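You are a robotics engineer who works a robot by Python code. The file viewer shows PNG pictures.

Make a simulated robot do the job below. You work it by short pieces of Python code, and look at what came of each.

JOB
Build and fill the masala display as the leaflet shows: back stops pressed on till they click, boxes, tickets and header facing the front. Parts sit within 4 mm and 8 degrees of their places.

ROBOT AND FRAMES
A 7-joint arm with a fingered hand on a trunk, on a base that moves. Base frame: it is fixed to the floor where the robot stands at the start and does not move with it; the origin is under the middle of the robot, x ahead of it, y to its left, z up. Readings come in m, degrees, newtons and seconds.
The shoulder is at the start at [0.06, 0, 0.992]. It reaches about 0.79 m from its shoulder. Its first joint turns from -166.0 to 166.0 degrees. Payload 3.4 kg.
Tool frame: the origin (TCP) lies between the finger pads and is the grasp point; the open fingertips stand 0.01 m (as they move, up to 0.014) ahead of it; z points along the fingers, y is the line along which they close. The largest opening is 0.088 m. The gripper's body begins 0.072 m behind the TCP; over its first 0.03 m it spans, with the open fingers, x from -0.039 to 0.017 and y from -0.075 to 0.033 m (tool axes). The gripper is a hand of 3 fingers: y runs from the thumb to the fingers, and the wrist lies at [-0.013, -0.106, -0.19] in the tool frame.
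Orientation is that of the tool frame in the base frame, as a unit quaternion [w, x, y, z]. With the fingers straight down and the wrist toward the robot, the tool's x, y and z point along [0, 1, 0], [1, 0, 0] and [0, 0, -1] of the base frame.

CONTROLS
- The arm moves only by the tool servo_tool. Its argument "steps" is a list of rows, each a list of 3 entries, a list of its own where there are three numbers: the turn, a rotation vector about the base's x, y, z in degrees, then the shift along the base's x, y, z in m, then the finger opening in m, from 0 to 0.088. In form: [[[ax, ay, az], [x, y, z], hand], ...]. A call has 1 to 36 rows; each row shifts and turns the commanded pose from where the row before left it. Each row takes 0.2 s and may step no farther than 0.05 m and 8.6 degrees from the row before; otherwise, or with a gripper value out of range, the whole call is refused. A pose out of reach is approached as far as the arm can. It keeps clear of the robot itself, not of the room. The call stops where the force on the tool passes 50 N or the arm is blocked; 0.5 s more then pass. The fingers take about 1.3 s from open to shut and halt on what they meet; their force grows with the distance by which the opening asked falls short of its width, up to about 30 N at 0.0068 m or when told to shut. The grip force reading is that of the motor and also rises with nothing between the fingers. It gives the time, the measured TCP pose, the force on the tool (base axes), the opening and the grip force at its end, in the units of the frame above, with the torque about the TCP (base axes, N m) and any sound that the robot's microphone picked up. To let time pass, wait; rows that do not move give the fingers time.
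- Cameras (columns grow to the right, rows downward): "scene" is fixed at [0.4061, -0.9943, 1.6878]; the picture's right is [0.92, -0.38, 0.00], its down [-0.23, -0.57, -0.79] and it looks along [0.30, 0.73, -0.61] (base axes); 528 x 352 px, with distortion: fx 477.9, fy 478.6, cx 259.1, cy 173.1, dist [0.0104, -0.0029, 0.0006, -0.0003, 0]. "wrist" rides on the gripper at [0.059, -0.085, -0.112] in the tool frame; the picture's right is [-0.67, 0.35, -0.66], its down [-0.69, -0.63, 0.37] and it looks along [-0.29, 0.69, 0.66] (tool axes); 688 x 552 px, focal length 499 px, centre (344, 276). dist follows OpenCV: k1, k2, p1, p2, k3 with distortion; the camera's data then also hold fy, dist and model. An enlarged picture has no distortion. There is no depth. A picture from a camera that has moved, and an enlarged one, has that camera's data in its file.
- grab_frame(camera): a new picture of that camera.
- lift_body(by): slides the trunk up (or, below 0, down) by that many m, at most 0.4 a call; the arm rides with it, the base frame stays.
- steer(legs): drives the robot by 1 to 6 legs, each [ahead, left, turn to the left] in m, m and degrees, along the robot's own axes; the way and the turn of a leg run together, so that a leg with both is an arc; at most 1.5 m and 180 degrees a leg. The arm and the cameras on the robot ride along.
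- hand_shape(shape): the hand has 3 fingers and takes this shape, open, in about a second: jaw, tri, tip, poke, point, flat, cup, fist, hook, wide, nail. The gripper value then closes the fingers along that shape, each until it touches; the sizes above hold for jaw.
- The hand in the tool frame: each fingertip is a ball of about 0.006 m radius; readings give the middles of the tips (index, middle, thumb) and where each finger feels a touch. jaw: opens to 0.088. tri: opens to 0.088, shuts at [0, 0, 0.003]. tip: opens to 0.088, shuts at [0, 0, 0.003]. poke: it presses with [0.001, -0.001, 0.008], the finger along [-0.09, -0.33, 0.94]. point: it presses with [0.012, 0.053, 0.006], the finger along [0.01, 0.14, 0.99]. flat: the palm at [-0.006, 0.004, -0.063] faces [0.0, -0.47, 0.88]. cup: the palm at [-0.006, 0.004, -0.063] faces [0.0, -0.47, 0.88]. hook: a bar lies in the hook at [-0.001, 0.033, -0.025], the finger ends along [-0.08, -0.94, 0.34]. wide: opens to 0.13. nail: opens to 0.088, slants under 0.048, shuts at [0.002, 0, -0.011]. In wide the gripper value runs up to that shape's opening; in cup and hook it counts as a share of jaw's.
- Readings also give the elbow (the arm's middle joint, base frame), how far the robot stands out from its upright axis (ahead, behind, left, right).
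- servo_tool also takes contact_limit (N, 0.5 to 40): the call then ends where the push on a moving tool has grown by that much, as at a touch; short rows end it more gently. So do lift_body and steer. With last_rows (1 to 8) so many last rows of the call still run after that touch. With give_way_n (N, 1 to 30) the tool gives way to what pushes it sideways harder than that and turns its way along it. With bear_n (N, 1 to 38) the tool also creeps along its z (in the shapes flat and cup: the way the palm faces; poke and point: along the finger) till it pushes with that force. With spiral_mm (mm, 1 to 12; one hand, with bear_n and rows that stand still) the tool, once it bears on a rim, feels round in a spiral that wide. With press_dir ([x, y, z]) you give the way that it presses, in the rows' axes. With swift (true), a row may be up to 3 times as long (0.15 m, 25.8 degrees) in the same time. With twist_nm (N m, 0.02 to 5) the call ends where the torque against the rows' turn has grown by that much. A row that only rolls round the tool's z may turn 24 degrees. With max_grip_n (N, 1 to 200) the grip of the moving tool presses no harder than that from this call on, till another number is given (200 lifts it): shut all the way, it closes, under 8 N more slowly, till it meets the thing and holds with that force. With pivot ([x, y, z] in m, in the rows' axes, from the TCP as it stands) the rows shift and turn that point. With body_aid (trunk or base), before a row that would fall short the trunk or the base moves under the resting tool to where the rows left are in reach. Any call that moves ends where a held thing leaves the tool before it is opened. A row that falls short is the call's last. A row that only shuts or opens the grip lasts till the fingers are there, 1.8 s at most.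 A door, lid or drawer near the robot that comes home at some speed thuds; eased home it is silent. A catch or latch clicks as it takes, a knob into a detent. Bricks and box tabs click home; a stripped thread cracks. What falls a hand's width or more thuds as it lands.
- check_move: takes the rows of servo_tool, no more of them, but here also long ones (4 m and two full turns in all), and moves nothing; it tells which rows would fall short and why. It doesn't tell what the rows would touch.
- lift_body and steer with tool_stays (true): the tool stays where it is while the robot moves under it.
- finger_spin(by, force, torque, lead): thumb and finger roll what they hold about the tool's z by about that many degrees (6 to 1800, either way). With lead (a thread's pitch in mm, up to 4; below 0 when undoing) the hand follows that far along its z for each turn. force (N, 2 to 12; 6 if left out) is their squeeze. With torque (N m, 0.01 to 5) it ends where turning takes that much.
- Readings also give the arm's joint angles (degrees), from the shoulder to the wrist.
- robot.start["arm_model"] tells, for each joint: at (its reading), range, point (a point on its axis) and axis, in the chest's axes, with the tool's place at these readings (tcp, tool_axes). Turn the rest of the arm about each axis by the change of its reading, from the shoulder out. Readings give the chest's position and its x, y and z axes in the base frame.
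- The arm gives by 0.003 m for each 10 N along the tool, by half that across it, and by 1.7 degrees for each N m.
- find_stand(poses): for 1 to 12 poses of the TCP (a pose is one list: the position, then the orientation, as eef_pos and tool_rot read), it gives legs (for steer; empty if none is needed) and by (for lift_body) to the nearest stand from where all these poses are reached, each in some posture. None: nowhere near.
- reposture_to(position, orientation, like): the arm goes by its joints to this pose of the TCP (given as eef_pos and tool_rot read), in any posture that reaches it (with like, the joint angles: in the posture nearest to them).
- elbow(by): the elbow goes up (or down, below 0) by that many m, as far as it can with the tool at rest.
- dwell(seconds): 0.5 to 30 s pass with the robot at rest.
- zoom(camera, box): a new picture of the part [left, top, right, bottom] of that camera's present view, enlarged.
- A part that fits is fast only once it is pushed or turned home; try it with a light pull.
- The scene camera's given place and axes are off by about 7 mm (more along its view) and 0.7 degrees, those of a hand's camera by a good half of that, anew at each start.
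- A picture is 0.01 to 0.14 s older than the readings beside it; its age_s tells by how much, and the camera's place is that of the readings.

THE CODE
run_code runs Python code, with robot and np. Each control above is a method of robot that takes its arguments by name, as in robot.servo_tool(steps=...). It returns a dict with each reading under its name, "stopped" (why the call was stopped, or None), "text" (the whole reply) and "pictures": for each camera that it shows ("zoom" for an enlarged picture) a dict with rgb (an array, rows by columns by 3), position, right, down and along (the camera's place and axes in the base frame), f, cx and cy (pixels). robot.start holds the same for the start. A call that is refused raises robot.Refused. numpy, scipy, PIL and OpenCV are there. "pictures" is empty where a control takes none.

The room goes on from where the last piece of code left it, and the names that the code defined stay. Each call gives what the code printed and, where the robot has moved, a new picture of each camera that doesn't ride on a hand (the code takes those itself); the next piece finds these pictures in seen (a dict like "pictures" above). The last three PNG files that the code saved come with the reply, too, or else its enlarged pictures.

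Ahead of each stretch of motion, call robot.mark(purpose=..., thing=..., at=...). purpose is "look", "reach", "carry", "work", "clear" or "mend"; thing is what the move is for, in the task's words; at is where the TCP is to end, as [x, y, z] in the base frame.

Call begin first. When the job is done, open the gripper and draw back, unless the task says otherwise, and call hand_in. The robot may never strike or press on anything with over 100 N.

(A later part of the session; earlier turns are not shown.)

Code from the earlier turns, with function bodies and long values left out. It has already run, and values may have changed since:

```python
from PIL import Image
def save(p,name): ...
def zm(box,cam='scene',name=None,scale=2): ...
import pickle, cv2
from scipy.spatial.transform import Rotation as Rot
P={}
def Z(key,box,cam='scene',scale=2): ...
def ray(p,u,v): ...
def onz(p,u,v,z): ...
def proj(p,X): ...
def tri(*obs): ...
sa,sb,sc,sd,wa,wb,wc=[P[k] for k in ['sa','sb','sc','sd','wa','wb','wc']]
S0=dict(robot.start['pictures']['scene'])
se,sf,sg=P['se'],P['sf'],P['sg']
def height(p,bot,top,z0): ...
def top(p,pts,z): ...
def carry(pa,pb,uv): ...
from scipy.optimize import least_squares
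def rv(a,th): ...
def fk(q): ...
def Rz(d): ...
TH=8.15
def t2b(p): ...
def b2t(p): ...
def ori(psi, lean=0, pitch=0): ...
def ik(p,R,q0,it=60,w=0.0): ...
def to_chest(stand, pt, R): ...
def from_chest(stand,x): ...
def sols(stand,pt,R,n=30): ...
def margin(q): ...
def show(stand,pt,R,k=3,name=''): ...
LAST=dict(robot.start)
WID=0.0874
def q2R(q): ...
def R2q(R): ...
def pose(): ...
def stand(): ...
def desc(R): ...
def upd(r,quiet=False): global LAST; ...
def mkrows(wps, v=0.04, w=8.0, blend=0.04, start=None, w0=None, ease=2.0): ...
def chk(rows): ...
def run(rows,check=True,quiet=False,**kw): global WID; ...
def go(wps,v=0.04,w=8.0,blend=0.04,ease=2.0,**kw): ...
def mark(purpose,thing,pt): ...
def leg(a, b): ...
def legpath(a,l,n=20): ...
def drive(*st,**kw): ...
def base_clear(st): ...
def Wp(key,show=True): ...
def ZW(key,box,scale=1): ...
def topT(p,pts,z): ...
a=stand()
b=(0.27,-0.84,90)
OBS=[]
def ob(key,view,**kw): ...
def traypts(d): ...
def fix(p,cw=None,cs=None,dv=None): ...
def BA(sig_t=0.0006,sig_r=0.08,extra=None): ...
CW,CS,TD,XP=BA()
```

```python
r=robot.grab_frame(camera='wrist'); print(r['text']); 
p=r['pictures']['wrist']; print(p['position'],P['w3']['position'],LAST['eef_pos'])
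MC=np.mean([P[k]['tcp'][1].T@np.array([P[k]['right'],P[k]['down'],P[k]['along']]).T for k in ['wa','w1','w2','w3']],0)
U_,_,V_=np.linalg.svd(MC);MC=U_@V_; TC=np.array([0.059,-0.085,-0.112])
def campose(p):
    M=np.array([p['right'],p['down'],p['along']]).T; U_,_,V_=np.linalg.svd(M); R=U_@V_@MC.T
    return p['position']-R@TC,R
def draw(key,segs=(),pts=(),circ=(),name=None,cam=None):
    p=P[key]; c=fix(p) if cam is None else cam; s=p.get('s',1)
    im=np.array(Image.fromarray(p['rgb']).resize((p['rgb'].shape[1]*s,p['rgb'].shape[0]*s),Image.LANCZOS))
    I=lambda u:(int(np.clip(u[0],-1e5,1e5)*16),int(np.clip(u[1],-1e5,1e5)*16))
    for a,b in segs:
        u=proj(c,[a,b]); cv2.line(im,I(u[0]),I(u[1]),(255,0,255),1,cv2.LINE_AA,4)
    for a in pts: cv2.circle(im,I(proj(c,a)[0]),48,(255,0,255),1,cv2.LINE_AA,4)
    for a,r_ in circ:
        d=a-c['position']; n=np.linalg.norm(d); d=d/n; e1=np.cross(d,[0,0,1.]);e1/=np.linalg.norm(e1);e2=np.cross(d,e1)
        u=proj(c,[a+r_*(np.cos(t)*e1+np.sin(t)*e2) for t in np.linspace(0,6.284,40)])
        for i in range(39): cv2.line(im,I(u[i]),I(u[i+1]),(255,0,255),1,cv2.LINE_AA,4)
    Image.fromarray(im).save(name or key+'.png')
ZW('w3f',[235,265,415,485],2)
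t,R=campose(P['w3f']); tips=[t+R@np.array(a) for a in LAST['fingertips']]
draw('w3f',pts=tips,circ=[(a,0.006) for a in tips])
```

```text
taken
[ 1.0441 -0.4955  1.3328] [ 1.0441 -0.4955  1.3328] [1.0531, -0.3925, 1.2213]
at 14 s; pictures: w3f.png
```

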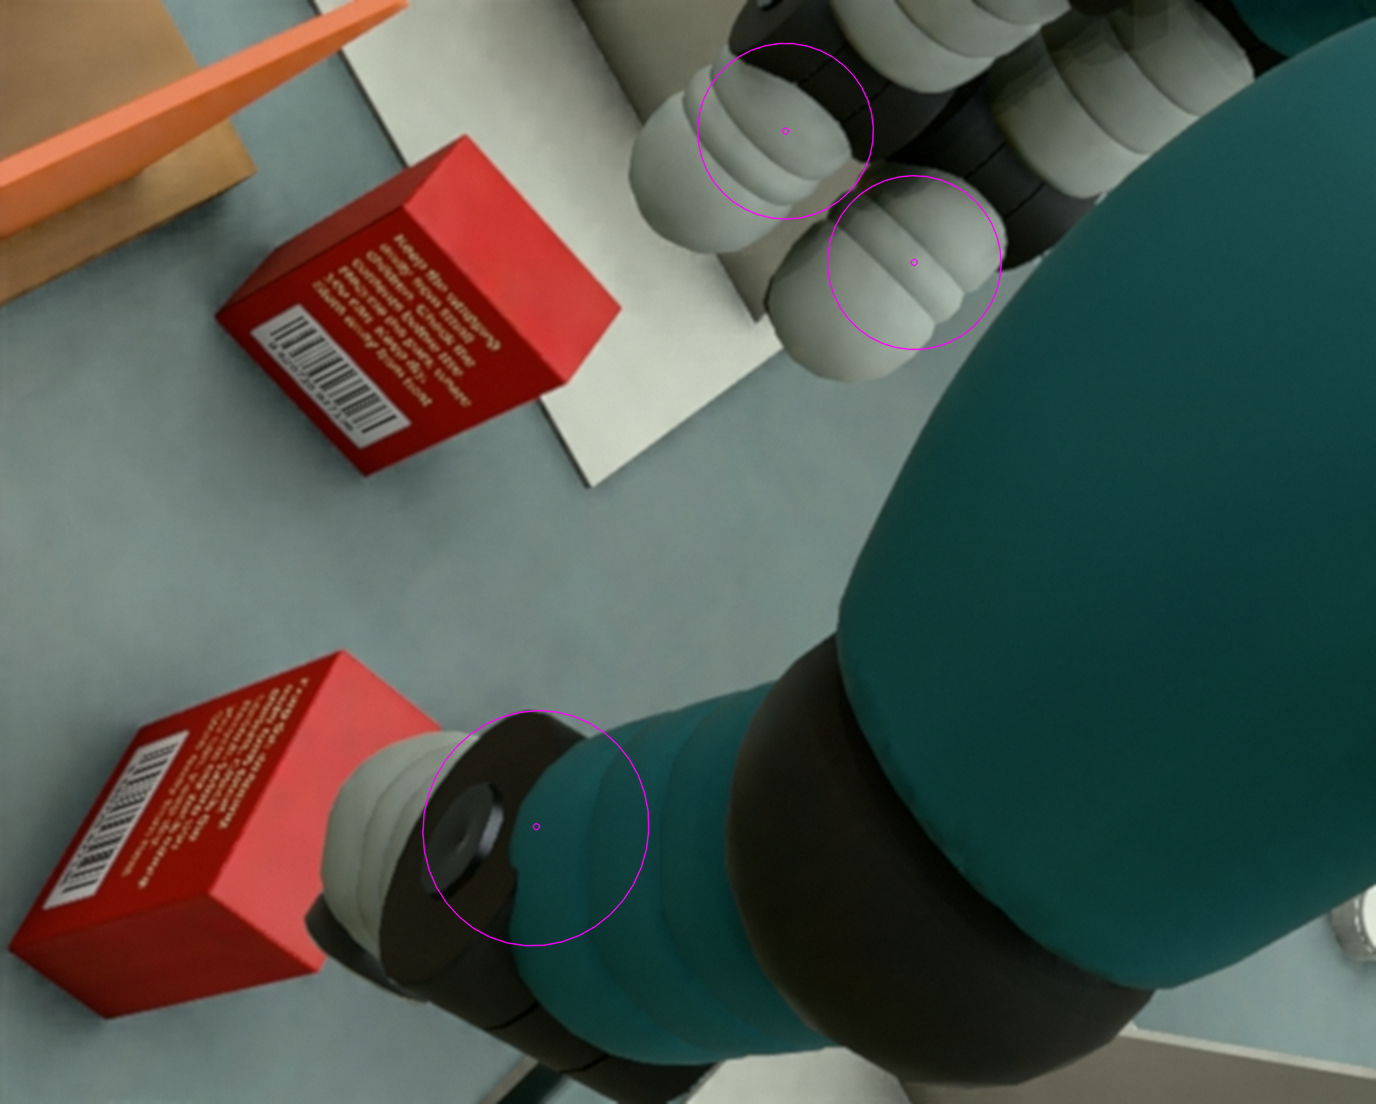

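```python
C0=t2b([TD[0],TD[1],0]); TH=TH+TD[2]; TD[:3]=0
zt=0.8128
def T(key,uv,z): return b2t(onz(fix(P[key]),*uv,z))
P['S0']=S0
def topT(key,pts,z):
    X=np.array([T(key,uv,z) for uv in pts]); e=np.roll(X,-1,0)-X
    print(key,'c',X.mean(0),'len',np.linalg.norm(e,axis=1),'ang',np.degrees(np.arctan2(e[:,1],e[:,0])).round(1)); return X
print(C0,TH,stand())
print('table',[T('S0',uv,zt) for uv in [(121,125),(270,350),(491,254),(343,351)]])
print('table w2',[T('w2',uv,zt) for uv in [(98,453),(486,515)]], 'leg',T('w2',(126,150),0))
print('leaf',[T('S0',uv,zt) for uv in [(225,130),(298,196)]],T('w3',(237,237),zt),T('w3',(306,362),zt))
print('leaf top',T('S0',(265,45),1.075),T('S0',(348,101),1.075))
print('leaf2 top',T('t1',(541,272),1.075),T('t1',(1032,532),1.075),T('t1',(455,568),zt))
print(height(fix(sg),(528,379),(537,330),zt),height(fix(sd),(600,388),(592,218),zt))
print('SB',T('sd',(600,388),zt))
Z('sh',[372,158,400,192]);
for k in ('r1a','r1b','r1c','r2b','r2c'): print(k,b2t(XP[k]))
```

```text
[ 0.7002 -0.0011  0.    ] 8.809914036559263 (np.float64(0.28865208922084934), np.float64(-0.8394475517303981), np.float64(89.79008596344073), 1.092)
table [array([-0.149 ,  0.5156,  0.8128]), array([-0.155 , -0.478 ,  0.8128]), array([ 0.4456, -0.5338,  0.8128]), array([-0.0292, -0.5555,  0.8128])]
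table w2 [array([-0.1497, -0.5302,  0.8128]), array([ 0.4513, -0.5296,  0.8128])] leg [-0.096  0.479  0.   ]
leaf [array([0.1441, 0.3013, 0.8128]), array([ 0.1632, -0.1103,  0.8128])] [ 0.1575 -0.1111  0.8128] [ 0.3483 -0.1143  0.8128]
leaf top [0.3082 0.3108 1.075 ] [ 0.3058 -0.1113  1.075 ]
leaf2 top [ 0.5226 -0.0416  1.075 ] [ 0.5303 -0.4572  1.075 ] [ 0.487  -0.038   0.8128]
(array([ 1.106 , -0.1369,  0.8128]), array([ 1.106 , -0.1368,  0.8307])) (array([0.935 , 0.5401, 0.8128]), array([0.9343, 0.5404, 0.8829]))
SB [0.315  0.4988 0.8128]
r1a [ 0.3791 -0.299   0.8968]
r1b [ 0.3547 -0.3097  0.8963]
r1c [ 0.332 -0.26   0.897]
r2b [ 0.3129 -0.175   0.8968]
r2c [ 0.3059 -0.1486  0.8962]
at 14 s; pictures: sh.png
```

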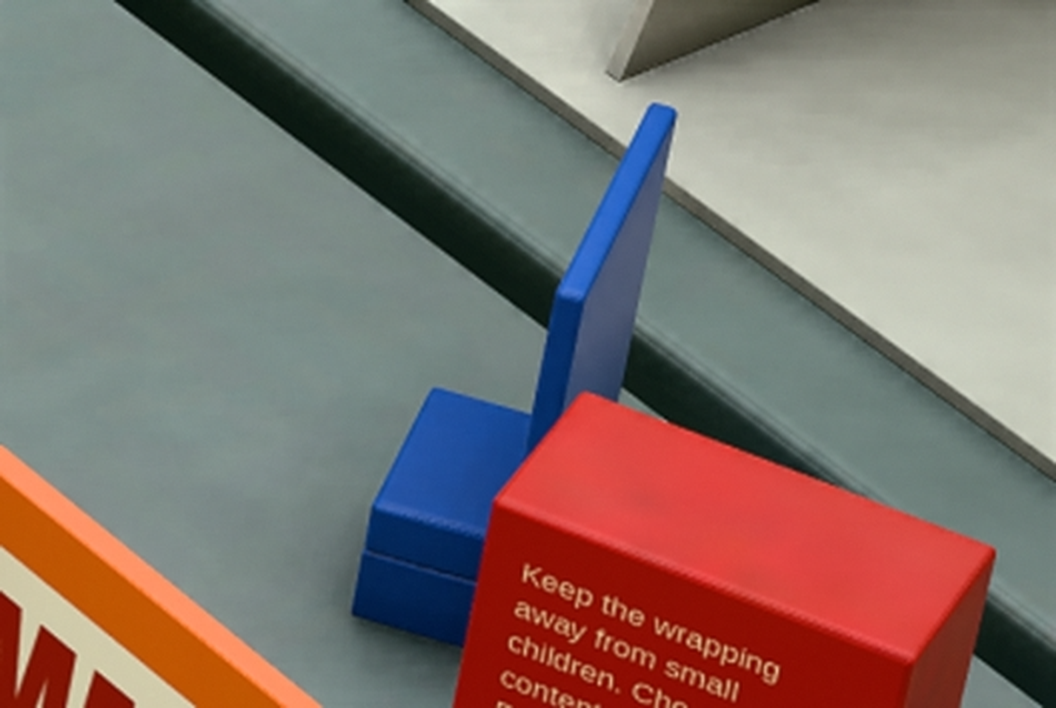

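```python
def fitpose(obs,x0,z=None,extra=None,free=()):
    # obs: (key,(u,v),local xyz or function of extras); pose X,Y,yaw in table frame
    z=zt if z is None else z
    def res(x):
        r=[]
        for k,uv,l in obs:
            l=l(x[3:]) if callable(l) else l
            r.append(proj(fix(P[k]),t2b(np.array([x[0],x[1],z])+Rz(x[2])@np.array(l)))[0]-uv)
        return np.concatenate(r)
    s=least_squares(res,np.r_[x0,free],x_scale=np.r_[0.001,0.001,1,0.001*np.ones(len(free))]); print('pose',s.x,'res',res(s.x).round(1)); return s.x
SA=fitpose([('sh',(556,296),lambda e:(-.010,e[1],e[0])),('sh',(580,300),lambda e:(-.014,e[1],e[0])),('sh',(652,102),lambda e:(-.010,-e[1],e[0])),('sh',(678,108),lambda e:(-.014,-e[1],e[0])),
 ('sh',(372,510),(.01,.015,.018)),('sh',(435,388),(.01,-.015,.018)),('sh',(352,614),(.01,.015,0))],[0.39,-0.2,122],free=(0.07,0.024))
# obstacles as oriented boxes (centre, half sizes, rotation) in the table frame
def OB(c,h,yaw=0,R=None): return (np.array(c,float),np.array(h,float),Rz(yaw) if R is None else R)
def board(b,t,y0,y1):
    d=np.array([t[0]-b[0],0,t[1]-b[1]]);L=np.linalg.norm(d);d/=L
    return OB([(b[0]+t[0])/2,(y0+y1)/2,(b[1]+t[1])/2],[0.004,abs(y1-y0)/2,L/2],R=np.array([np.cross([0,1,0],d),[0,1,0],d]).T)
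OBST={'table':OB([0.45,-0.008,zt-0.015],[0.60,0.524,0.015]),
 'leaflet':board((0.153,zt),(0.308,1.078),-0.113,0.311),'leaflet2':board((0.68,zt),(0.524,1.078),-0.458,-0.04),
 'shelf':OB([0.3,0.77,1.0],[0.85,0.2,1.0]),
 'header':OB([0.217,-0.29,0.9],[0.003,0.09,0.07]),
 'R1':OB([0.3555,-0.2795,zt+.042],[.014,.028,.042],24),'R2':OB([0.283,-0.168,zt+.042],[.014,.028,.042],105),
 'rack':OB([-0.008,-0.272,zt+.027],[.069,.063,.027])}
def sdist(o,X):
    l=np.abs((X-o[0])@o[2])-o[1]; return np.linalg.norm(np.maximum(l,0),axis=1)+np.minimum(l.max(1),0)
def capsule(a,b,r0,r1=None,n=8):
    t=np.linspace(0,1,n)[:,None]; r1=r0 if r1 is None else r1
    return np.c_[np.array(a)*(1-t)+np.array(b)*t,r0*(1-t)+r1*t]
def handS(w):
    h=w/2+0.006
    return {'thumb':np.vstack([capsule((0,-h,0.006),(0,-h*0.6-0.018,-0.03),0.007,0.011),capsule((0,-h*0.6-0.018,-0.03),(0,-0.045,-0.08),0.011,0.018)]),
     'fingers':np.vstack([capsule((x,h,0.006),(x,h*0.7+0.010,-0.025),0.007,0.009) for x in (0.006,-0.01)]+[capsule((x,h*0.7+0.010,-0.025),(x,0.02,-0.07),0.009,0.012) for x in (0.008,-0.012)]),
     'palm':capsule((-0.01,0.005,-0.08),(-0.013,-0.05,-0.115),0.028,0.04),
     'wrist':capsule((-0.013,-0.06,-0.13),(-0.013,-0.106,-0.19),0.05,0.058),
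     'cam':capsule((0.059,-0.085,-0.112),(0.064,-0.099,-0.125),0.022,n=2)}
def clear(pt,R,w,q=None,st=None,skip=(),top=4):
    Rt=Rz(-TH)@R; parts={k:np.c_[np.array(pt)+v[:,:3]@Rt.T,v[:,3]] for k,v in handS(w).items()}
    if q is not None:
        pts=from_chest(st,fk(q)[2]); parts['fore']=capsule(pts[3],pts[5],0.055,0.048,14); parts['upper']=capsule(pts[1],pts[3],0.06,0.055,10)
    out=[(round(float((sdist(o,v[:,:3])-v[:,3]).min()),3),k,n) for k,v in parts.items() for n,o in OBST.items() if n not in skip]
    return sorted(out)[:top]
def simulate(wps,st=None,q=None,start=None,skip=(),w0=None,verbose=True,**kw):
    st=stand() if st is None else st; q=np.array(LAST['joint angles']) if q is None else q
    p,R=pose() if start is None else start
    rows=mkrows(wps,start=(p,R),w0=w0,**kw); worst={}; mm=999
    for a in rows:
        p=p+a[1];R=Rot.from_rotvec(np.radians(a[0])).as_matrix()@R
        q,ok=ik(*to_chest(st,b2t(p),R),q)
        if not ok: print('  IK fails at',b2t(p),desc(R),q.round()); break
        mm=min(mm,margin(q))
        for d,k,n in clear(b2t(p),R,a[2],q,st,skip,top=40): worst[(k,n)]=min(worst.get((k,n),9),d)
    if verbose: print(len(rows),'rows; q',q.round(),'margin',round(mm),'elb',from_chest(st,fk(q)[2])[3].round(2),sorted([(d,*k) for k,d in worst.items()])[:6])
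    return q,(p,R)
gA=np.array([SA[0],SA[1],zt])+Rz(SA[2])@np.array([-0.012,0,0.052])
print(gA)
for lean in (0,15,-15):
    print(lean,(Rz(-TH)@ori(SA[2],lean))[:,2]); simulate([(gA+[0,0,0.1],ori(SA[2],lean),0.04),(gA,None,0.03)])
```

```text
pose [  0.3986  -0.1966 121.957    0.0686   0.024 ] res [-1.7 -2.   4.1  2.5 -0.3 -0.7  2.8  1.2 -1.8  0.2 -2.5  1.1 -0.8 -2.4]
[ 0.405  -0.2068  0.8648]
0 [ 0.  0. -1.]
14 rows; q [ 28.  60.  14.  63.  29.  39. -76.] margin 42 elb [ 0.4  -0.56  1.19] [(-0.008, 'wrist', 'leaflet2'), (0.002, 'fore', 'leaflet2'), (0.039, 'fingers', 'table'), (0.039, 'thumb', 'table'), (0.041, 'palm', 'leaflet2'), (0.053, 'thumb', 'R1')]
15 [-0.2196 -0.137  -0.9659]
14 rows; q [ 27.  75.  10.  37.  32.  62. -66.] margin 35 elb [ 0.4  -0.54  1.13] [(-0.048, 'wrist', 'leaflet2'), (-0.038, 'fore', 'leaflet2'), (0.02, 'palm', 'leaflet2'), (0.037, 'fingers', 'table'), (0.039, 'thumb', 'table'), (0.055, 'thumb', 'R1')]
-15 [ 0.2196  0.137  -0.9659]
14 rows; q [ 29.  53.  19.  79.  24.  17. -80.] margin 41 elb [ 0.39 -0.58  1.22] [(0.034, 'wrist', 'leaflet2'), (0.038, 'fingers', 'table'), (0.039, 'thumb', 'table'), (0.042, 'thumb', 'R1'), (0.043, 'cam', 'R1'), (0.044, 'fingers', 'R1')]
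at 14 s; pictures: none, as the robot has not moved
```

```python
def upd(r,quiet=False):
    global LAST,POSE
    LAST=r
    POSE=campose(robot.grab_frame(camera='wrist')['pictures']['wrist'])
    if not quiet:
        p,R=pose()
        print(f"t={r['time_s']} stop={r['stopped']} T={b2t(p)} (read {b2t(r['eef_pos'])}) plp={desc(R)} F={r['contact_force']} M={r['moment']} w={r['width']} g={r['grasp_force']}")
        print('   q',r['joint angles'],'elb',b2t(r['elbow']).round(3),'stand',np.round(stand(),3))
        ex_={k:v for k,v in r.items() if k not in robot.start and not k.startswith('joints allow')}
        if ex_: print('   ',ex_)
    return r
def pose(): return POSE[0].copy(),POSE[1].copy()
upd(LAST)
RA=ori(SA[2],-15)
mark('reach','back stop',gA)
go([(gA+[-0.01,-0.02,0.16],RA,0.034),(gA+[0,0,0.06],None,0.034)])
Wp('w4');
```

```text
t=14.4 stop=None T=[ 0.2877 -0.4406  1.2208] (read [ 0.2888 -0.4409  1.2213]) plp=[111.86  -0.19   0.15] F=[-0.2, 0.1, 0.8] M=[0.02, -0.03, 0.0] w=0.0383 g=0.1
   q [29.5, -19.1, 12.9, 103.4, 28.1, 66.9, -42.7] elb [ 0.253 -0.825  1.349] stand [ 0.289 -0.839 89.79   1.092]
    {'cut short': 'leg 1'}
t=18.1 stop=None T=[ 0.4076 -0.2049  0.9242] (read [ 0.4069 -0.2042  0.9236]) plp=[121.84 -15.13  -0.21] F=[0.0, 0.0, 0.1] M=[-0.03, -0.01, -0.01] w=0.0339 g=0.1
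   q [27.9, 46.9, 15.9, 77.0, 21.9, 24.9, -74.6] elb [ 0.378 -0.586  1.246] stand [ 0.288 -0.84  89.79   1.092]
at 18 s; pictures: scene, w4.png
```

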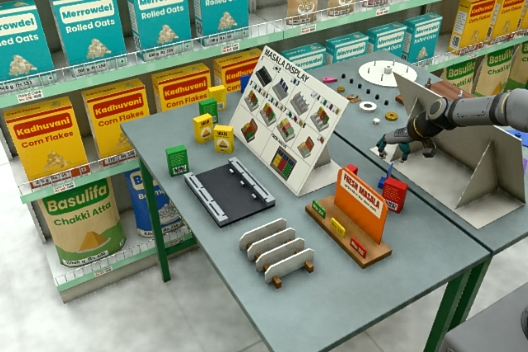

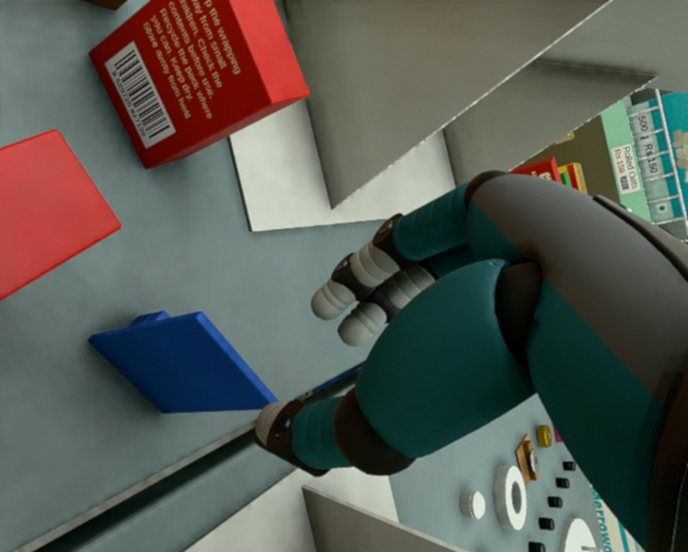

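```python
ZW('w4a',[75,280,305,440],2); ZW('w4b',[285,340,385,420],1); ZW('w4c',[430,90,630,220],1)
```

```text
at 18 s; pictures: w4a.png, w4b.png, w4c.png
```

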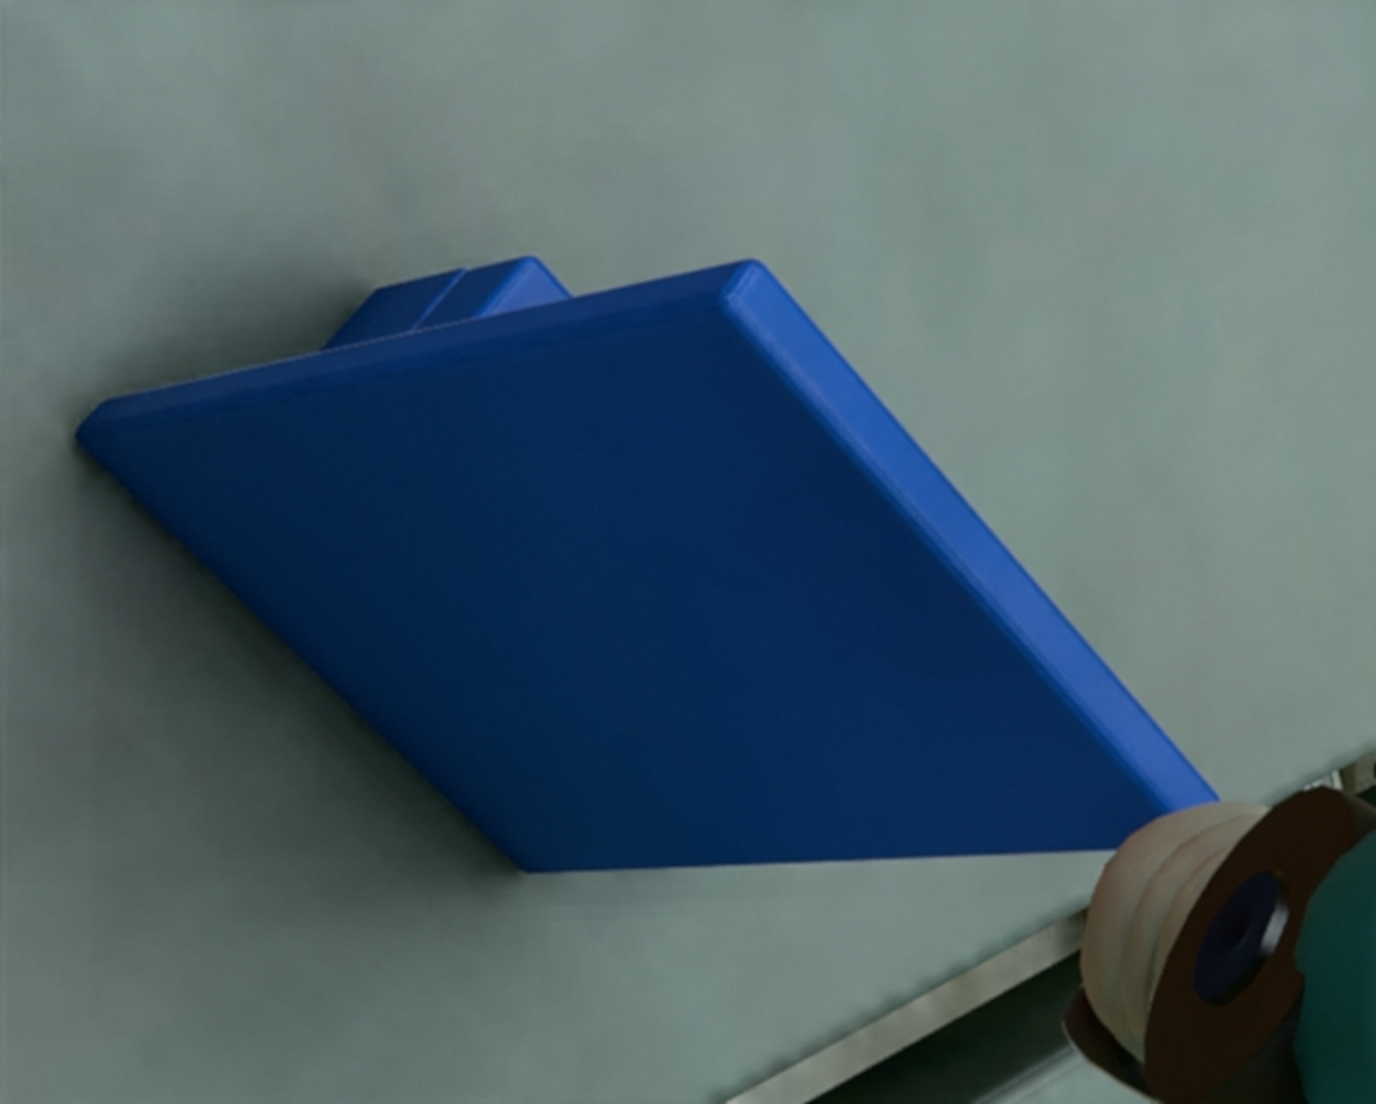

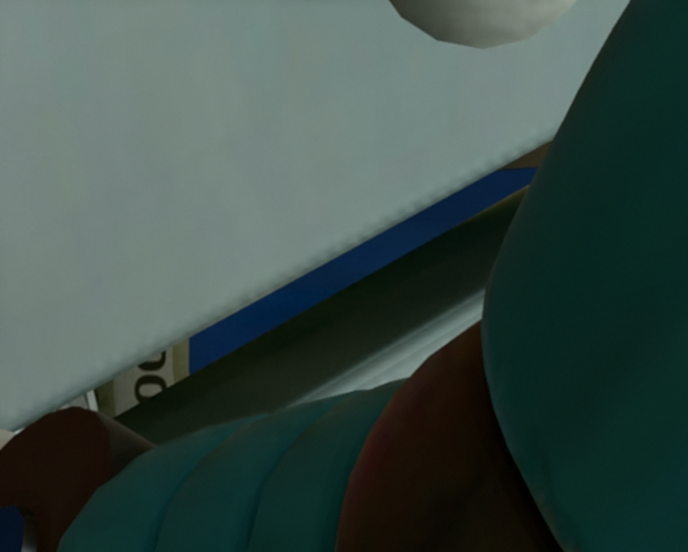

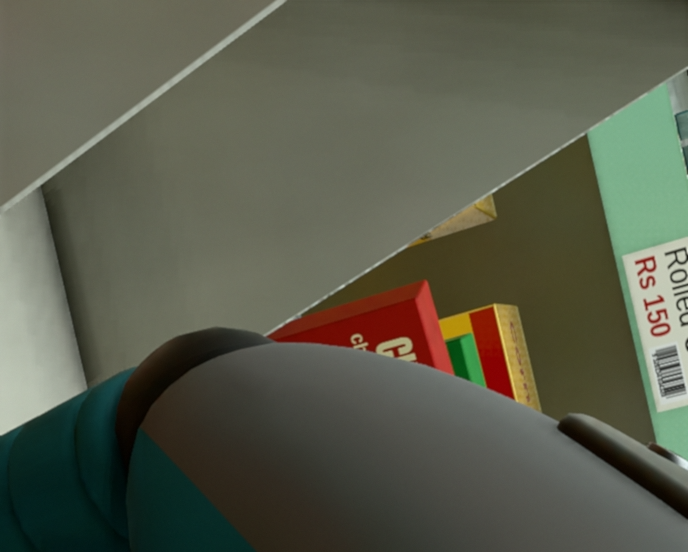

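```python
oA=[('w4a',(74,436),lambda e:(-.014,e[1],e[2])),('w4a',(526,874),lambda e:(-.014,-e[1],e[2])),('w4a',(718,295),lambda e:(-.014,e[1],e[0]+e[2])),('w4a',(760,257),lambda e:(-.010,e[1],e[0]+e[2])),
('w4a',(534,254),lambda e:(.01,.015,.018+e[2])),('w4a',(378,288),lambda e:(.01,.015,e[2]))]
s1=fitpose([(k,uv,(lambda f:(lambda e:f([e[0],e[1],0])))(f)) for k,uv,f in oA],SA[:3],free=(0.07,0.024))
s2=fitpose([(k,uv,(lambda f:(lambda e:f([0.07,0.024,e[0]])))(f)) for k,uv,f in oA],SA[:3],free=(0.0,))
ob('w4a','v4',sa1=(760,257),sa2=(534,254),sa3=(378,288),sa4=(718,295))
ob('sh','S',sa1=(556,294),sa2=(371,509),sa3=(352,614),sa4=(579,299))
ZW('w4d',[75,0,325,180],2)
```

```text
pose [  0.4007  -0.1934 121.7115   0.0689   0.0239] res [ 0.1 -2.  -0.4  3.1  1.4  7.1 -0.9 -4.4 -5.7 -2.2  5.9 -2.6]
pose [  0.4008  -0.1919 121.7409  -0.0027] res [ 1.  -2.4 -2.5 -0.6  4.1  6.2  1.3 -4.6 -9.6  1.   4.1  0. ]
at 18 s; pictures: w4d.png
```

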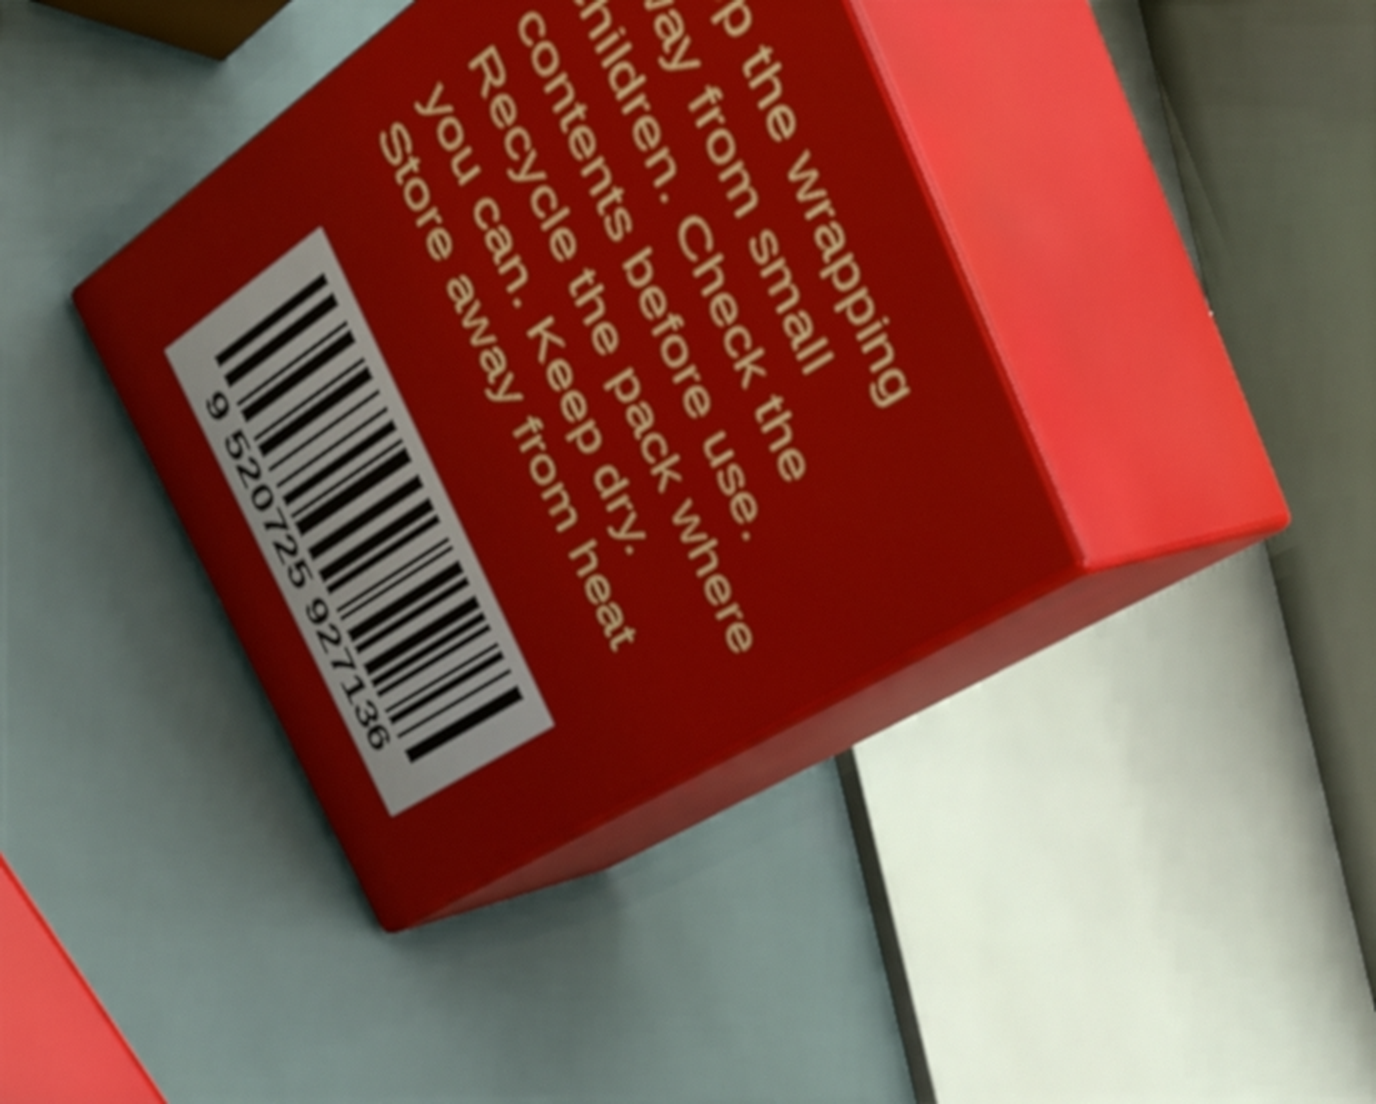

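```python
ob('w4d','v4',r2b=(1086,569),r2c=(1293,523),r2d=(71,296),r2e=(390,935))
ob('w3c','v3',r2d=(555,265),r2e=(722,441))
CW,CS,TD,XP=BA(sig_t=0.0003,sig_r=0.04)
print('tool-axes offset',MC@CW[:3])
for k in ['sa1','sa2','sa3','sa4','r2d','r2e','r1d','g1e','y2e']: print(k,b2t(XP[k]))
zt=float(np.mean([XP[k][2] for k in ['r2d','r2e','r1d','g1e','y2e']]));print(zt)
s1=fitpose([(k,uv,(lambda f:(lambda e:f([e[0],e[1],0])))(f)) for k,uv,f in oA],SA[:3],free=(0.07,0.024))
```

```text
sa rms px 0.77 []
wa rms px 0.65 []
w1b rms px 1.01 []
w2a rms px 1.25 []
w3a rms px 0.92 []
sc rms px 0.92 []
wc rms px 0.42 []
w3b rms px 0.49 []
sg rms px 0.83 []
w3c rms px 1.0 []
se rms px 0.47 []
w1c rms px 0.79 []
sf rms px 0.73 []
sb rms px 1.09 []
wb rms px 1.05 []
w2b rms px 0.72 []
w4a rms px 0.52 []
sh rms px 1.47 []
w4d rms px 0.46 []
cw [ 0.0036  0.0004 -0.0065 -0.2824 -0.1682  0.238 ] +- [0.0019 0.001  0.0016 0.0617 0.0537 0.073 ]
cs [-0.001  -0.0051 -0.0115  0.1183 -0.8358 -0.1602]
tray [-0.0001  0.0003 -0.0103  0.8471  0.0846  0.1146  0.0244  0.016   0.0244 -0.076   0.0023  0.0275  0.066   0.0759  0.0903] 
+- [0.0004 0.0004 0.0899 0.0026]
{'v0': [-0.0001, -0.0001, -0.0001, 0.0169, -0.0509, 0.0099], 'v1': [0.0003, 0.0002, -0.0, -0.0257, 0.0454, 0.0], 'v2': [-0.0001, -0.0001, -0.0001, 0.026, -0.0208, -0.0042], 'v3': [0.0005, 0.0, 0.0001, -0.0171, 0.0558, -0.0037], 'v4': [-0.0005, -0.0, 0.0, -0.0027, -0.025, 0.0003]}
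tool-axes offset [-0.0009 -0.0035 -0.0065]
sa1 [ 0.3836 -0.2179  0.8896]
sa2 [ 0.3807 -0.1959  0.839 ]
sa3 [ 0.3806 -0.1963  0.8205]
sa4 [ 0.3851 -0.2211  0.8895]
r2d [ 0.2604 -0.1901  0.8202]
r2e [ 0.3134 -0.1744  0.8202]
r1d [ 0.3542 -0.3106  0.8213]
g1e [-0.1099  0.1562  0.82  ]
y2e [0.1002 0.1684 0.8197]
0.8202914570115629
pose [  0.3986  -0.1956 121.685    0.0687   0.0238] res [-0.4 -2.  -0.5  3.8  1.4  7.5 -0.8 -4.1 -5.1 -3.   5.9 -3.4]
at 18 s; pictures: none, as the robot has not moved
```

```python
zt=0.820; ZR=TD[3]
for k in list(OBST):
    if k!='shelf': OBST[k][0][2]+=0.007
SA=s1[:3]
gA=np.array([SA[0],SA[1],zt])+Rz(SA[2])@np.array([-0.012,0,0.045]); RA=ori(SA[2],-15)
mark('reach','back stop',gA)
go([(gA+[0,0,0.035],RA,0.028),(gA,None,0.024)],v=0.02)
def grip(w=0.0,**kw):
    global WID
    r=upd(robot.servo_tool(steps=[[[0,0,0],[0,0,0],w]],**kw)); WID=w; print('   tips',r['fingertips']); return r
print(gA)
Wp('w5');
```

```text
t=19.5 stop=None T=[ 0.4042 -0.2089  0.8665] (read [ 0.4052 -0.2083  0.8656]) plp=[121.76 -14.87   0.45] F=[0.4, 0.0, -0.1] M=[0.0, 0.03, 0.04] w=0.0243 g=0.1
   q [29.0, 53.6, 18.0, 77.4, 21.8, 18.8, -77.9] elb [ 0.389 -0.576  1.221] stand [ 0.288 -0.84  89.79   1.092]
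[ 0.4049 -0.2059  0.865 ]
at 20 s; pictures: scene, w5.png
```

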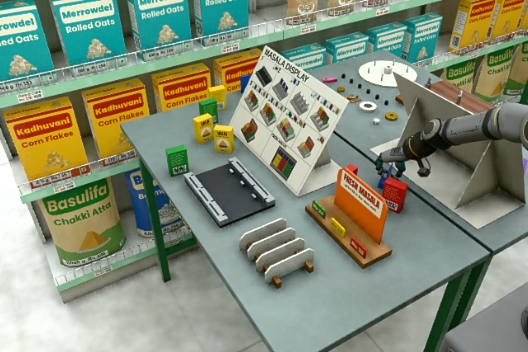

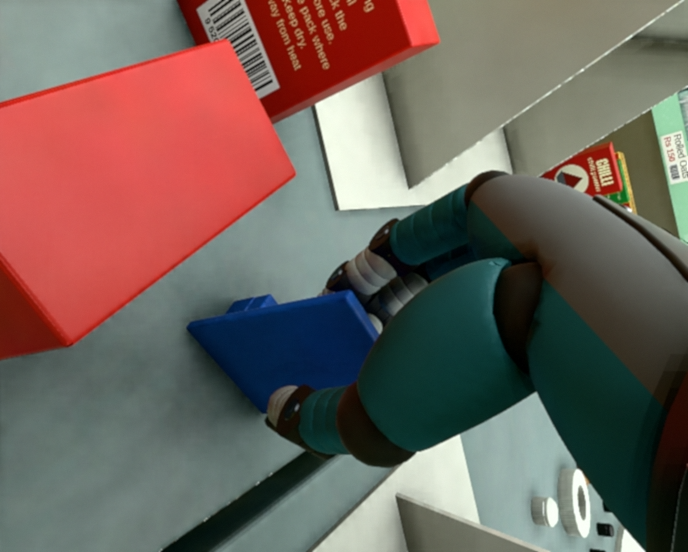

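```python
from scipy.spatial import ConvexHull
from scipy.ndimage import map_coordinates, gaussian_filter
def poly(V):
    V=np.array(V,float);h=ConvexHull(V); eq=[]
    for e in h.equations:
        if not any(np.allclose(e,f,atol=1e-7) for f in eq): eq.append(e)
    eq=np.array(eq); on=np.abs(V@eq[:,:3].T+eq[:,3])<1e-7; E=[]
    for i in range(len(V)):
        for j in range(i):
            f=np.where(on[i]&on[j])[0]
            if len(f)>=2: E.append((V[i],V[j],f[:2]))
    return dict(V=V,eq=eq,E=E)
def cub(x0,x1,y0,y1,z0,z1): return poly([(x,y,z) for x in (x0,x1) for y in (y0,y1) for z in (z0,z1)])
def hidden(X,c,polys):
    d=c-X; d/=np.linalg.norm(d,axis=1)[:,None]; out=np.zeros(len(X),bool)
    for pl in polys:
        a=X@pl['eq'][:,:3].T+pl['eq'][:,3]+1.5e-4; b=d@pl['eq'][:,:3].T
        with np.errstate(divide='ignore',invalid='ignore'): t=-a/b
        lo=np.where(b<-1e-9,t,-np.inf).max(1); hi=np.where(b>1e-9,t,np.inf).min(1)
        out|=(np.maximum(lo,0)<hi)&~((np.abs(b)<=1e-9)&(a>0)).any(1)
    return out
def samples(model,c,step):
    Xs=[];Ds=[]
    E=[(a,b) for pl in model.get('polys',[]) for a,b,f in pl['E'] if ((pl['eq'][f,:3]@c+pl['eq'][f,3])>0).any()]+[(np.array(a),np.array(b)) for a,b in model.get('edges',[])]
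    for a,b in E:
        L=np.linalg.norm(b-a); n=max(2,int(L/step)); m=min(0.3,0.0012/L); t=np.linspace(m,1-m,n)[:,None]
        Xs.append(a+(b-a)*t);Ds.append(np.tile((b-a)/L,(n,1)))
    X=np.vstack(Xs);D=np.vstack(Ds); k=~hidden(X,c,model.get('polys',[])+model.get('occ',[]))
    if 'keep' in model: k&=model['keep'](X)
    return X[k],D[k]
def cam1(key):
    c=fix(P[key]); c['s']=1; return c
def prep(key):
    p=P[key]
    if 'G' not in p:
        im=np.sqrt(p['rgb'].astype(float)/255)*255
        p['G']=[(gaussian_filter(im[...,i],1.0,order=(0,1)),gaussian_filter(im[...,i],1.0,order=(1,0))) for i in range(3)]
    return p['G']
def findedges(key,u,nrm,rng_,thr=1.2):
    G=prep(key); H_,W_=G[0][0].shape; ts=np.arange(-rng_-1,rng_+1.01,0.5)
    pts=u[:,None,:]+ts[None,:,None]*nrm[:,None,:]; gn=0;gt=0
    for gx,gy in G:
        ax=0;ay=0
        for o in (-2,0,2):
            co=[pts[...,1]+o*nrm[:,None,0],pts[...,0]-o*nrm[:,None,1]]
            ax=ax+map_coordinates(gx,co,order=1)/3; ay=ay+map_coordinates(gy,co,order=1)/3
        gn=gn+(ax*nrm[:,None,0]+ay*nrm[:,None,1])**2; gt=gt+(-ax*nrm[:,None,1]+ay*nrm[:,None,0])**2
    gn=np.sqrt(gn);gt=np.sqrt(gt)
    pk=np.zeros_like(gn,bool); pk[:,1:-1]=(gn[:,1:-1]>=gn[:,:-2])&(gn[:,1:-1]>=gn[:,2:])
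    sc=np.where(pk&(gn>thr)&(gt<0.2*gn),np.sqrt(gn)*np.exp(-0.5*(ts/(0.8*rng_))**2),0); i=sc.argmax(1); r=np.arange(len(u)); ok=sc[r,i]>0
    i=np.clip(i,1,len(ts)-2); a,b,c=gn[r,i-1],gn[r,i],gn[r,i+1]; off=0.5*(a-c)/np.minimum(a-2*b+c,-1e-9)*0.5
    ok&=(u[:,0]>4)&(u[:,0]<W_-4)&(u[:,1]>4)&(u[:,1]<H_-4)
    return ts[i]+off,ok,b
def efit(keys,model,posef,x0,sig,ranges=(3,2,1.2,0.7,0.5),step=0.0015,show=True,mask=None,thr=1.2):
    # posef(x,key)->(t,R) in the base frame; ranges in mm
    x0=np.array(x0,float);x=x0.copy();sig=np.array(sig,float); mf=model if callable(model) else (lambda x:model)
    for rg in ranges:
        data=[]
        for k in keys:
            c=cam1(k);t,R=posef(x,k); X,D=samples(mf(x),R.T@(c['position']-t),step)
            Xw=X@R.T+t; u=proj(c,Xw); d=proj(c,Xw+1e-4*D@R.T)-u; d/=np.linalg.norm(d,axis=1)[:,None]; n=np.c_[-d[:,1],d[:,0]]
            ppm=c['f']/np.mean((Xw-c['position'])@c['along'])*1e-3
            o,ok,g=findedges(k,u,n,max(rg*ppm,1.5),thr)
            if mask is not None: ok&=mask(k,u)
            data.append((k,c,X[ok],u[ok]+o[ok,None]*n[ok],n[ok],ppm,u[~ok]))
        def res(x):
            r=[]
            for k,c,X,m,n,ppm,_ in data:
                t,R=posef(x,k); r.append(((proj(c,X@R.T+t)-m)*n).sum(1)/max(0.25*rg*ppm,0.5))
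            return np.r_[np.concatenate(r),(x-x0)/sig]
        s=least_squares(res,x,x_scale=sig,loss='cauchy',f_scale=1.0); x=s.x
    sd_=np.sqrt(np.diag(np.linalg.pinv(s.jac.T@s.jac)))*2
    for k,c,X,m,n,ppm,miss in data:
        t,R=posef(x,k); u=proj(c,X@R.T+t); e=((u-m)*n).sum(1)/ppm
        print(f'  {k}: n={len(e)} miss={len(miss)} med={np.median(np.abs(e)):.3f}mm')
        if show:
            im=P[k]['rgb'].copy()
            for a in miss: cv2.circle(im,(int(a[0]*16),int(a[1]*16)),12,(255,128,0),-1,cv2.LINE_AA,4) if np.abs(a).max()<3000 else None
            for a in u: cv2.circle(im,(int(a[0]*16),int(a[1]*16)),14,(255,0,255),-1,cv2.LINE_AA,4)
            Image.fromarray(im).save(k+'.png')
    print('  fit',x,'+-',sd_); return x
def onT(z=None): return lambda x,k:(t2b([x[0],x[1],(zt if z is None else z)+(x[3] if len(x)>3 else 0)]),Rz(TH+x[2]))
STOP=dict(polys=[cub(-.014,-.010,-.024,.024,0,.069),cub(-.010,.010,-.015,.015,0,.018)])
def ZB(key,ptsT,pad=15,cam='wrist',s=1):
    base=dict(robot.grab_frame(camera=cam)['pictures'][cam])
    if cam=='wrist': base['tcp']=pose()
    u=proj(fix(base),[t2b(a) for a in ptsT]); H_,W_=base['rgb'].shape[:2]
    b=[max(0,u[:,0].min()-pad),max(0,u[:,1].min()-pad),min(W_,u[:,0].max()+pad),min(H_,u[:,1].max()+pad)]
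    b=[int(round(a)) for a in b]
    return ZW(key,b,s) if cam=='wrist' else Z(key,b,scale=s)
def corners(model,x,z=None): return [np.array([x[0],x[1],zt if z is None else z])+Rz(x[2])@v for pl in model['polys'] for v in pl['V']]
ZB('w5a',corners(STOP,SA))
xa=efit(['w4a'],STOP,onT(),SA,[.003,.003,3],ranges=(1.5,1,.6,.4))
xb=efit(['w5a'],STOP,onT(),SA,[.003,.003,3],ranges=(1.5,1,.6,.4))
t,R=pose(); print('plate middle in tool',R.T@(t2b(np.array([xb[0],xb[1],zt])+Rz(xb[2])@np.array([-.012,0,.045]))-t))
```

```text
w4a: n=189 miss=73 med=0.061mm
  fit [  0.398   -0.196  122.1706] +- [0.     0.0001 0.0938]
  w5a: n=159 miss=105 med=0.122mm
  fit [  0.3986  -0.1958 121.8173] +- [0.0001 0.0001 0.2028]
plate middle in tool [-0.0017  0.0022  0.002 ]
at 20 s; pictures: w4a.png, w5a.png
```

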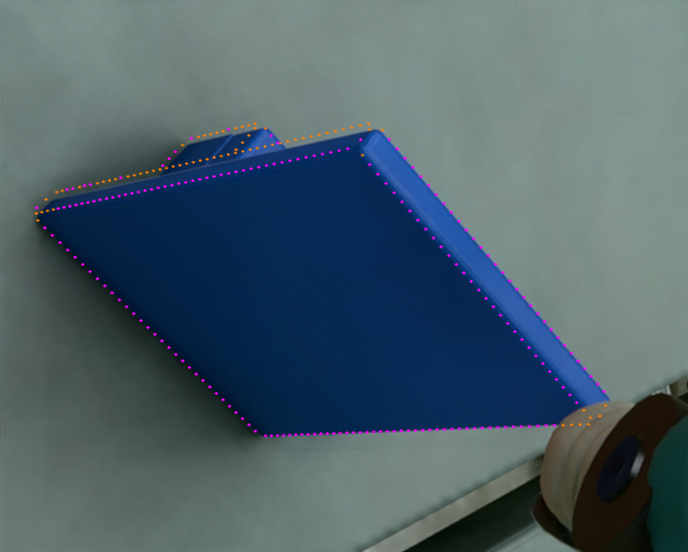

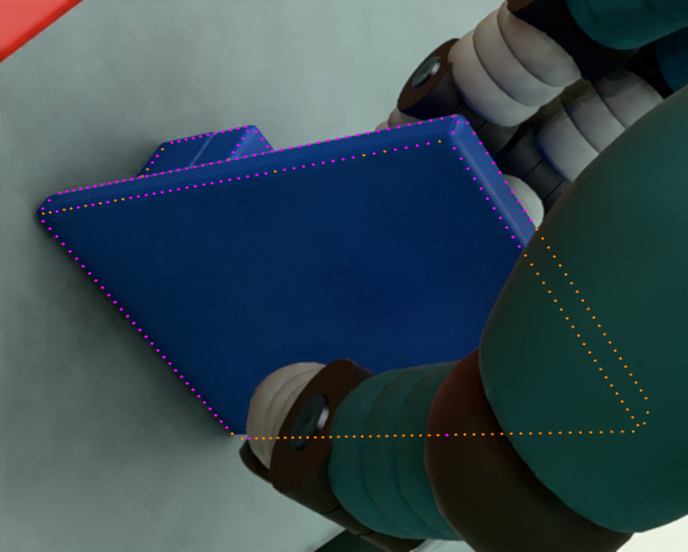

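```python
def rcub(x0,x1,y0,y1,z0,z1,r=0.0008):
    p=cub(x0+r,x1-r,y0+r,y1-r,z0+r,z1-r); p['r']=r; return p
def samples(model,c,step):
    Xs=[];Ds=[]
    def add(a,b,offf=None):
        L=np.linalg.norm(b-a); n=max(2,int(L/step)); m=min(0.3,0.0012/L); t=np.linspace(m,1-m,n)[:,None]
        X=a+(b-a)*t; d=(b-a)/L
        Xs.append(X if offf is None else offf(X,d));Ds.append(np.tile(d,(n,1)))
    for pl in model.get('polys',[]):
        for a,b,f in pl['E']:
            vis=(pl['eq'][f,:3]@c+pl['eq'][f,3])>0
            if not vis.any(): continue
            r=pl.get('r',0); nm=pl['eq'][f,:3].sum(0); nm/=np.linalg.norm(nm)
            if r==0: add(a,b)
            elif vis.all():
                if model.get('crease',True): add(a,b,lambda X,d:X+r*nm)
            else:
                def of(X,d):
                    o=np.cross(X-c,d);o/=np.linalg.norm(o,axis=1)[:,None]; return X+r*o*np.sign(o@nm)[:,None]
                add(a,b,of)
    for a,b in model.get('edges',[]): add(np.array(a,float),np.array(b,float))
    X=np.vstack(Xs);D=np.vstack(Ds); k=~hidden(X,c,model.get('polys',[])+model.get('occ',[]))
    if 'keep' in model: k&=model['keep'](X)
    return X[k],D[k]
def stopm(w=.024,h=.069,r=0.0008,fw=.015,fh=.018): return dict(polys=[rcub(-.014,-.010,-w,w,0,h,r),rcub(-.0116,.010,-fw,fw,0,fh,r)],crease=False)
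STOP=stopm()
xa=efit(['w4a','w5a','sh'],STOP,onT(),SA,[.003,.003,3],ranges=(1.5,1,.6,.4))
xa=efit(['w4a'],STOP,onT(),SA,[.003,.003,3],ranges=(1.5,1,.6,.4))
xb=efit(['w5a'],STOP,onT(),SA,[.003,.003,3],ranges=(1.5,1,.6,.4))
t,R=pose(); d=R@np.array([-0.001,0.0025,0]); print(b2t(t+d))
upd(robot.servo_tool(steps=[[[0,0,0],d.tolist(),0.020],[[0,0,0],[0,0,0],0.014],[[0,0,0],[0,0,0],0.0]])); WID=0; print(LAST['text'])
ZB('w6a',corners(STOP,SA))
def free6(t0,R0): return lambda x,k:(t0+x[:3],Rot.from_rotvec(np.radians(x[3:6])).as_matrix()@R0)
t0_,R0_=onT()(xb,0)
x=efit(['w6a'],STOP,free6(t0_,R0_),np.zeros(6),[.002]*3+[2]*3,ranges=(3,2,1,.6,.4))
```

```text
w4a: n=152 miss=18 med=0.257mm
  w5a: n=92 miss=80 med=0.043mm
  sh: n=110 miss=92 med=0.181mm
  fit [  0.3982  -0.1965 122.3423] +- [0.     0.0001 0.0913]
  w4a: n=160 miss=10 med=0.089mm
  fit [  0.3985  -0.1958 122.5327] +- [0.     0.0001 0.1389]
  w5a: n=91 miss=81 med=0.065mm
  fit [  0.3981  -0.1966 122.3662] +- [0.0001 0.0001 0.2108]
[ 0.4037 -0.2063  0.8667]
t=21.2 stop=None T=[ 0.4031 -0.2065  0.8671] (read [ 0.4029 -0.2051  0.8672]) plp=[121.86 -14.9    0.43] F=[-0.1, -0.8, 1.2] M=[0.02, 0.03, 0.03] w=0.0072 g=30.0
   q [28.3, 54.0, 17.6, 76.4, 21.7, 19.2, -77.4] elb [ 0.387 -0.576  1.22 ] stand [ 0.288 -0.84  89.79   1.092]
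    {'mean force': [0.18, 0.2, 0.95], 'touch': [[0.0048, 0.0041, 0.0022], [-0.0078, 0.0042, 0.0026], [0.002, 0.0002, -0.0001]]}
time_s: 21.2
eef_pos: [1.1297, -0.142, 0.8672]
tool_rot: [0.123, -0.345, 0.93, 0.04]
contact_force: [-0.1, -0.8, 1.2]
mean force: [0.18, 0.2, 0.95]
moment: [0.02, 0.03, 0.03]
width: 0.0072
grasp_force: 30.0
shape: jaw
fingertips: [[0.0054, 0.007, 0.0018], [-0.0079, 0.0079, 0.002], [0.001, -0.0029, -0.0001]]
touch: [[0.0048, 0.0041, 0.0022], [-0.0078, 0.0042, 0.0026], [0.002, 0.0002, -0.0001]]
joint angles: [28.3, 54.0, 17.6, 76.4, 21.7, 19.2, -77.4]
elbow: [1.1706, -0.5107, 1.22]
joints allow a turn about the tool's z of: [50.0, -40.0]
trunk travel left (down, up): [-0.565, 0.025]
robot x, y, heading: [1.1138, -0.7865, 98.6]
stands out: [0.679, 0.276, 0.274, 0.277]
chest position: [1.1109, -0.7895, 1.0915]
chest axes: [[-0.1526, 0.9883, 0.0], [-0.9883, -0.1526, -0.0002], [-0.0002, -0.0001, 1.0]]
  w6a: n=124 miss=46 med=0.032mm
  fit [-0.0007 -0.0002 -0.0018 -2.2563 -2.8767  0.4776] +- [0.0001 0.0003 0.0004 0.1718 0.1024 0.1888]
at 21 s; pictures: scene, w4a.png, w5a.png, w6a.png
```

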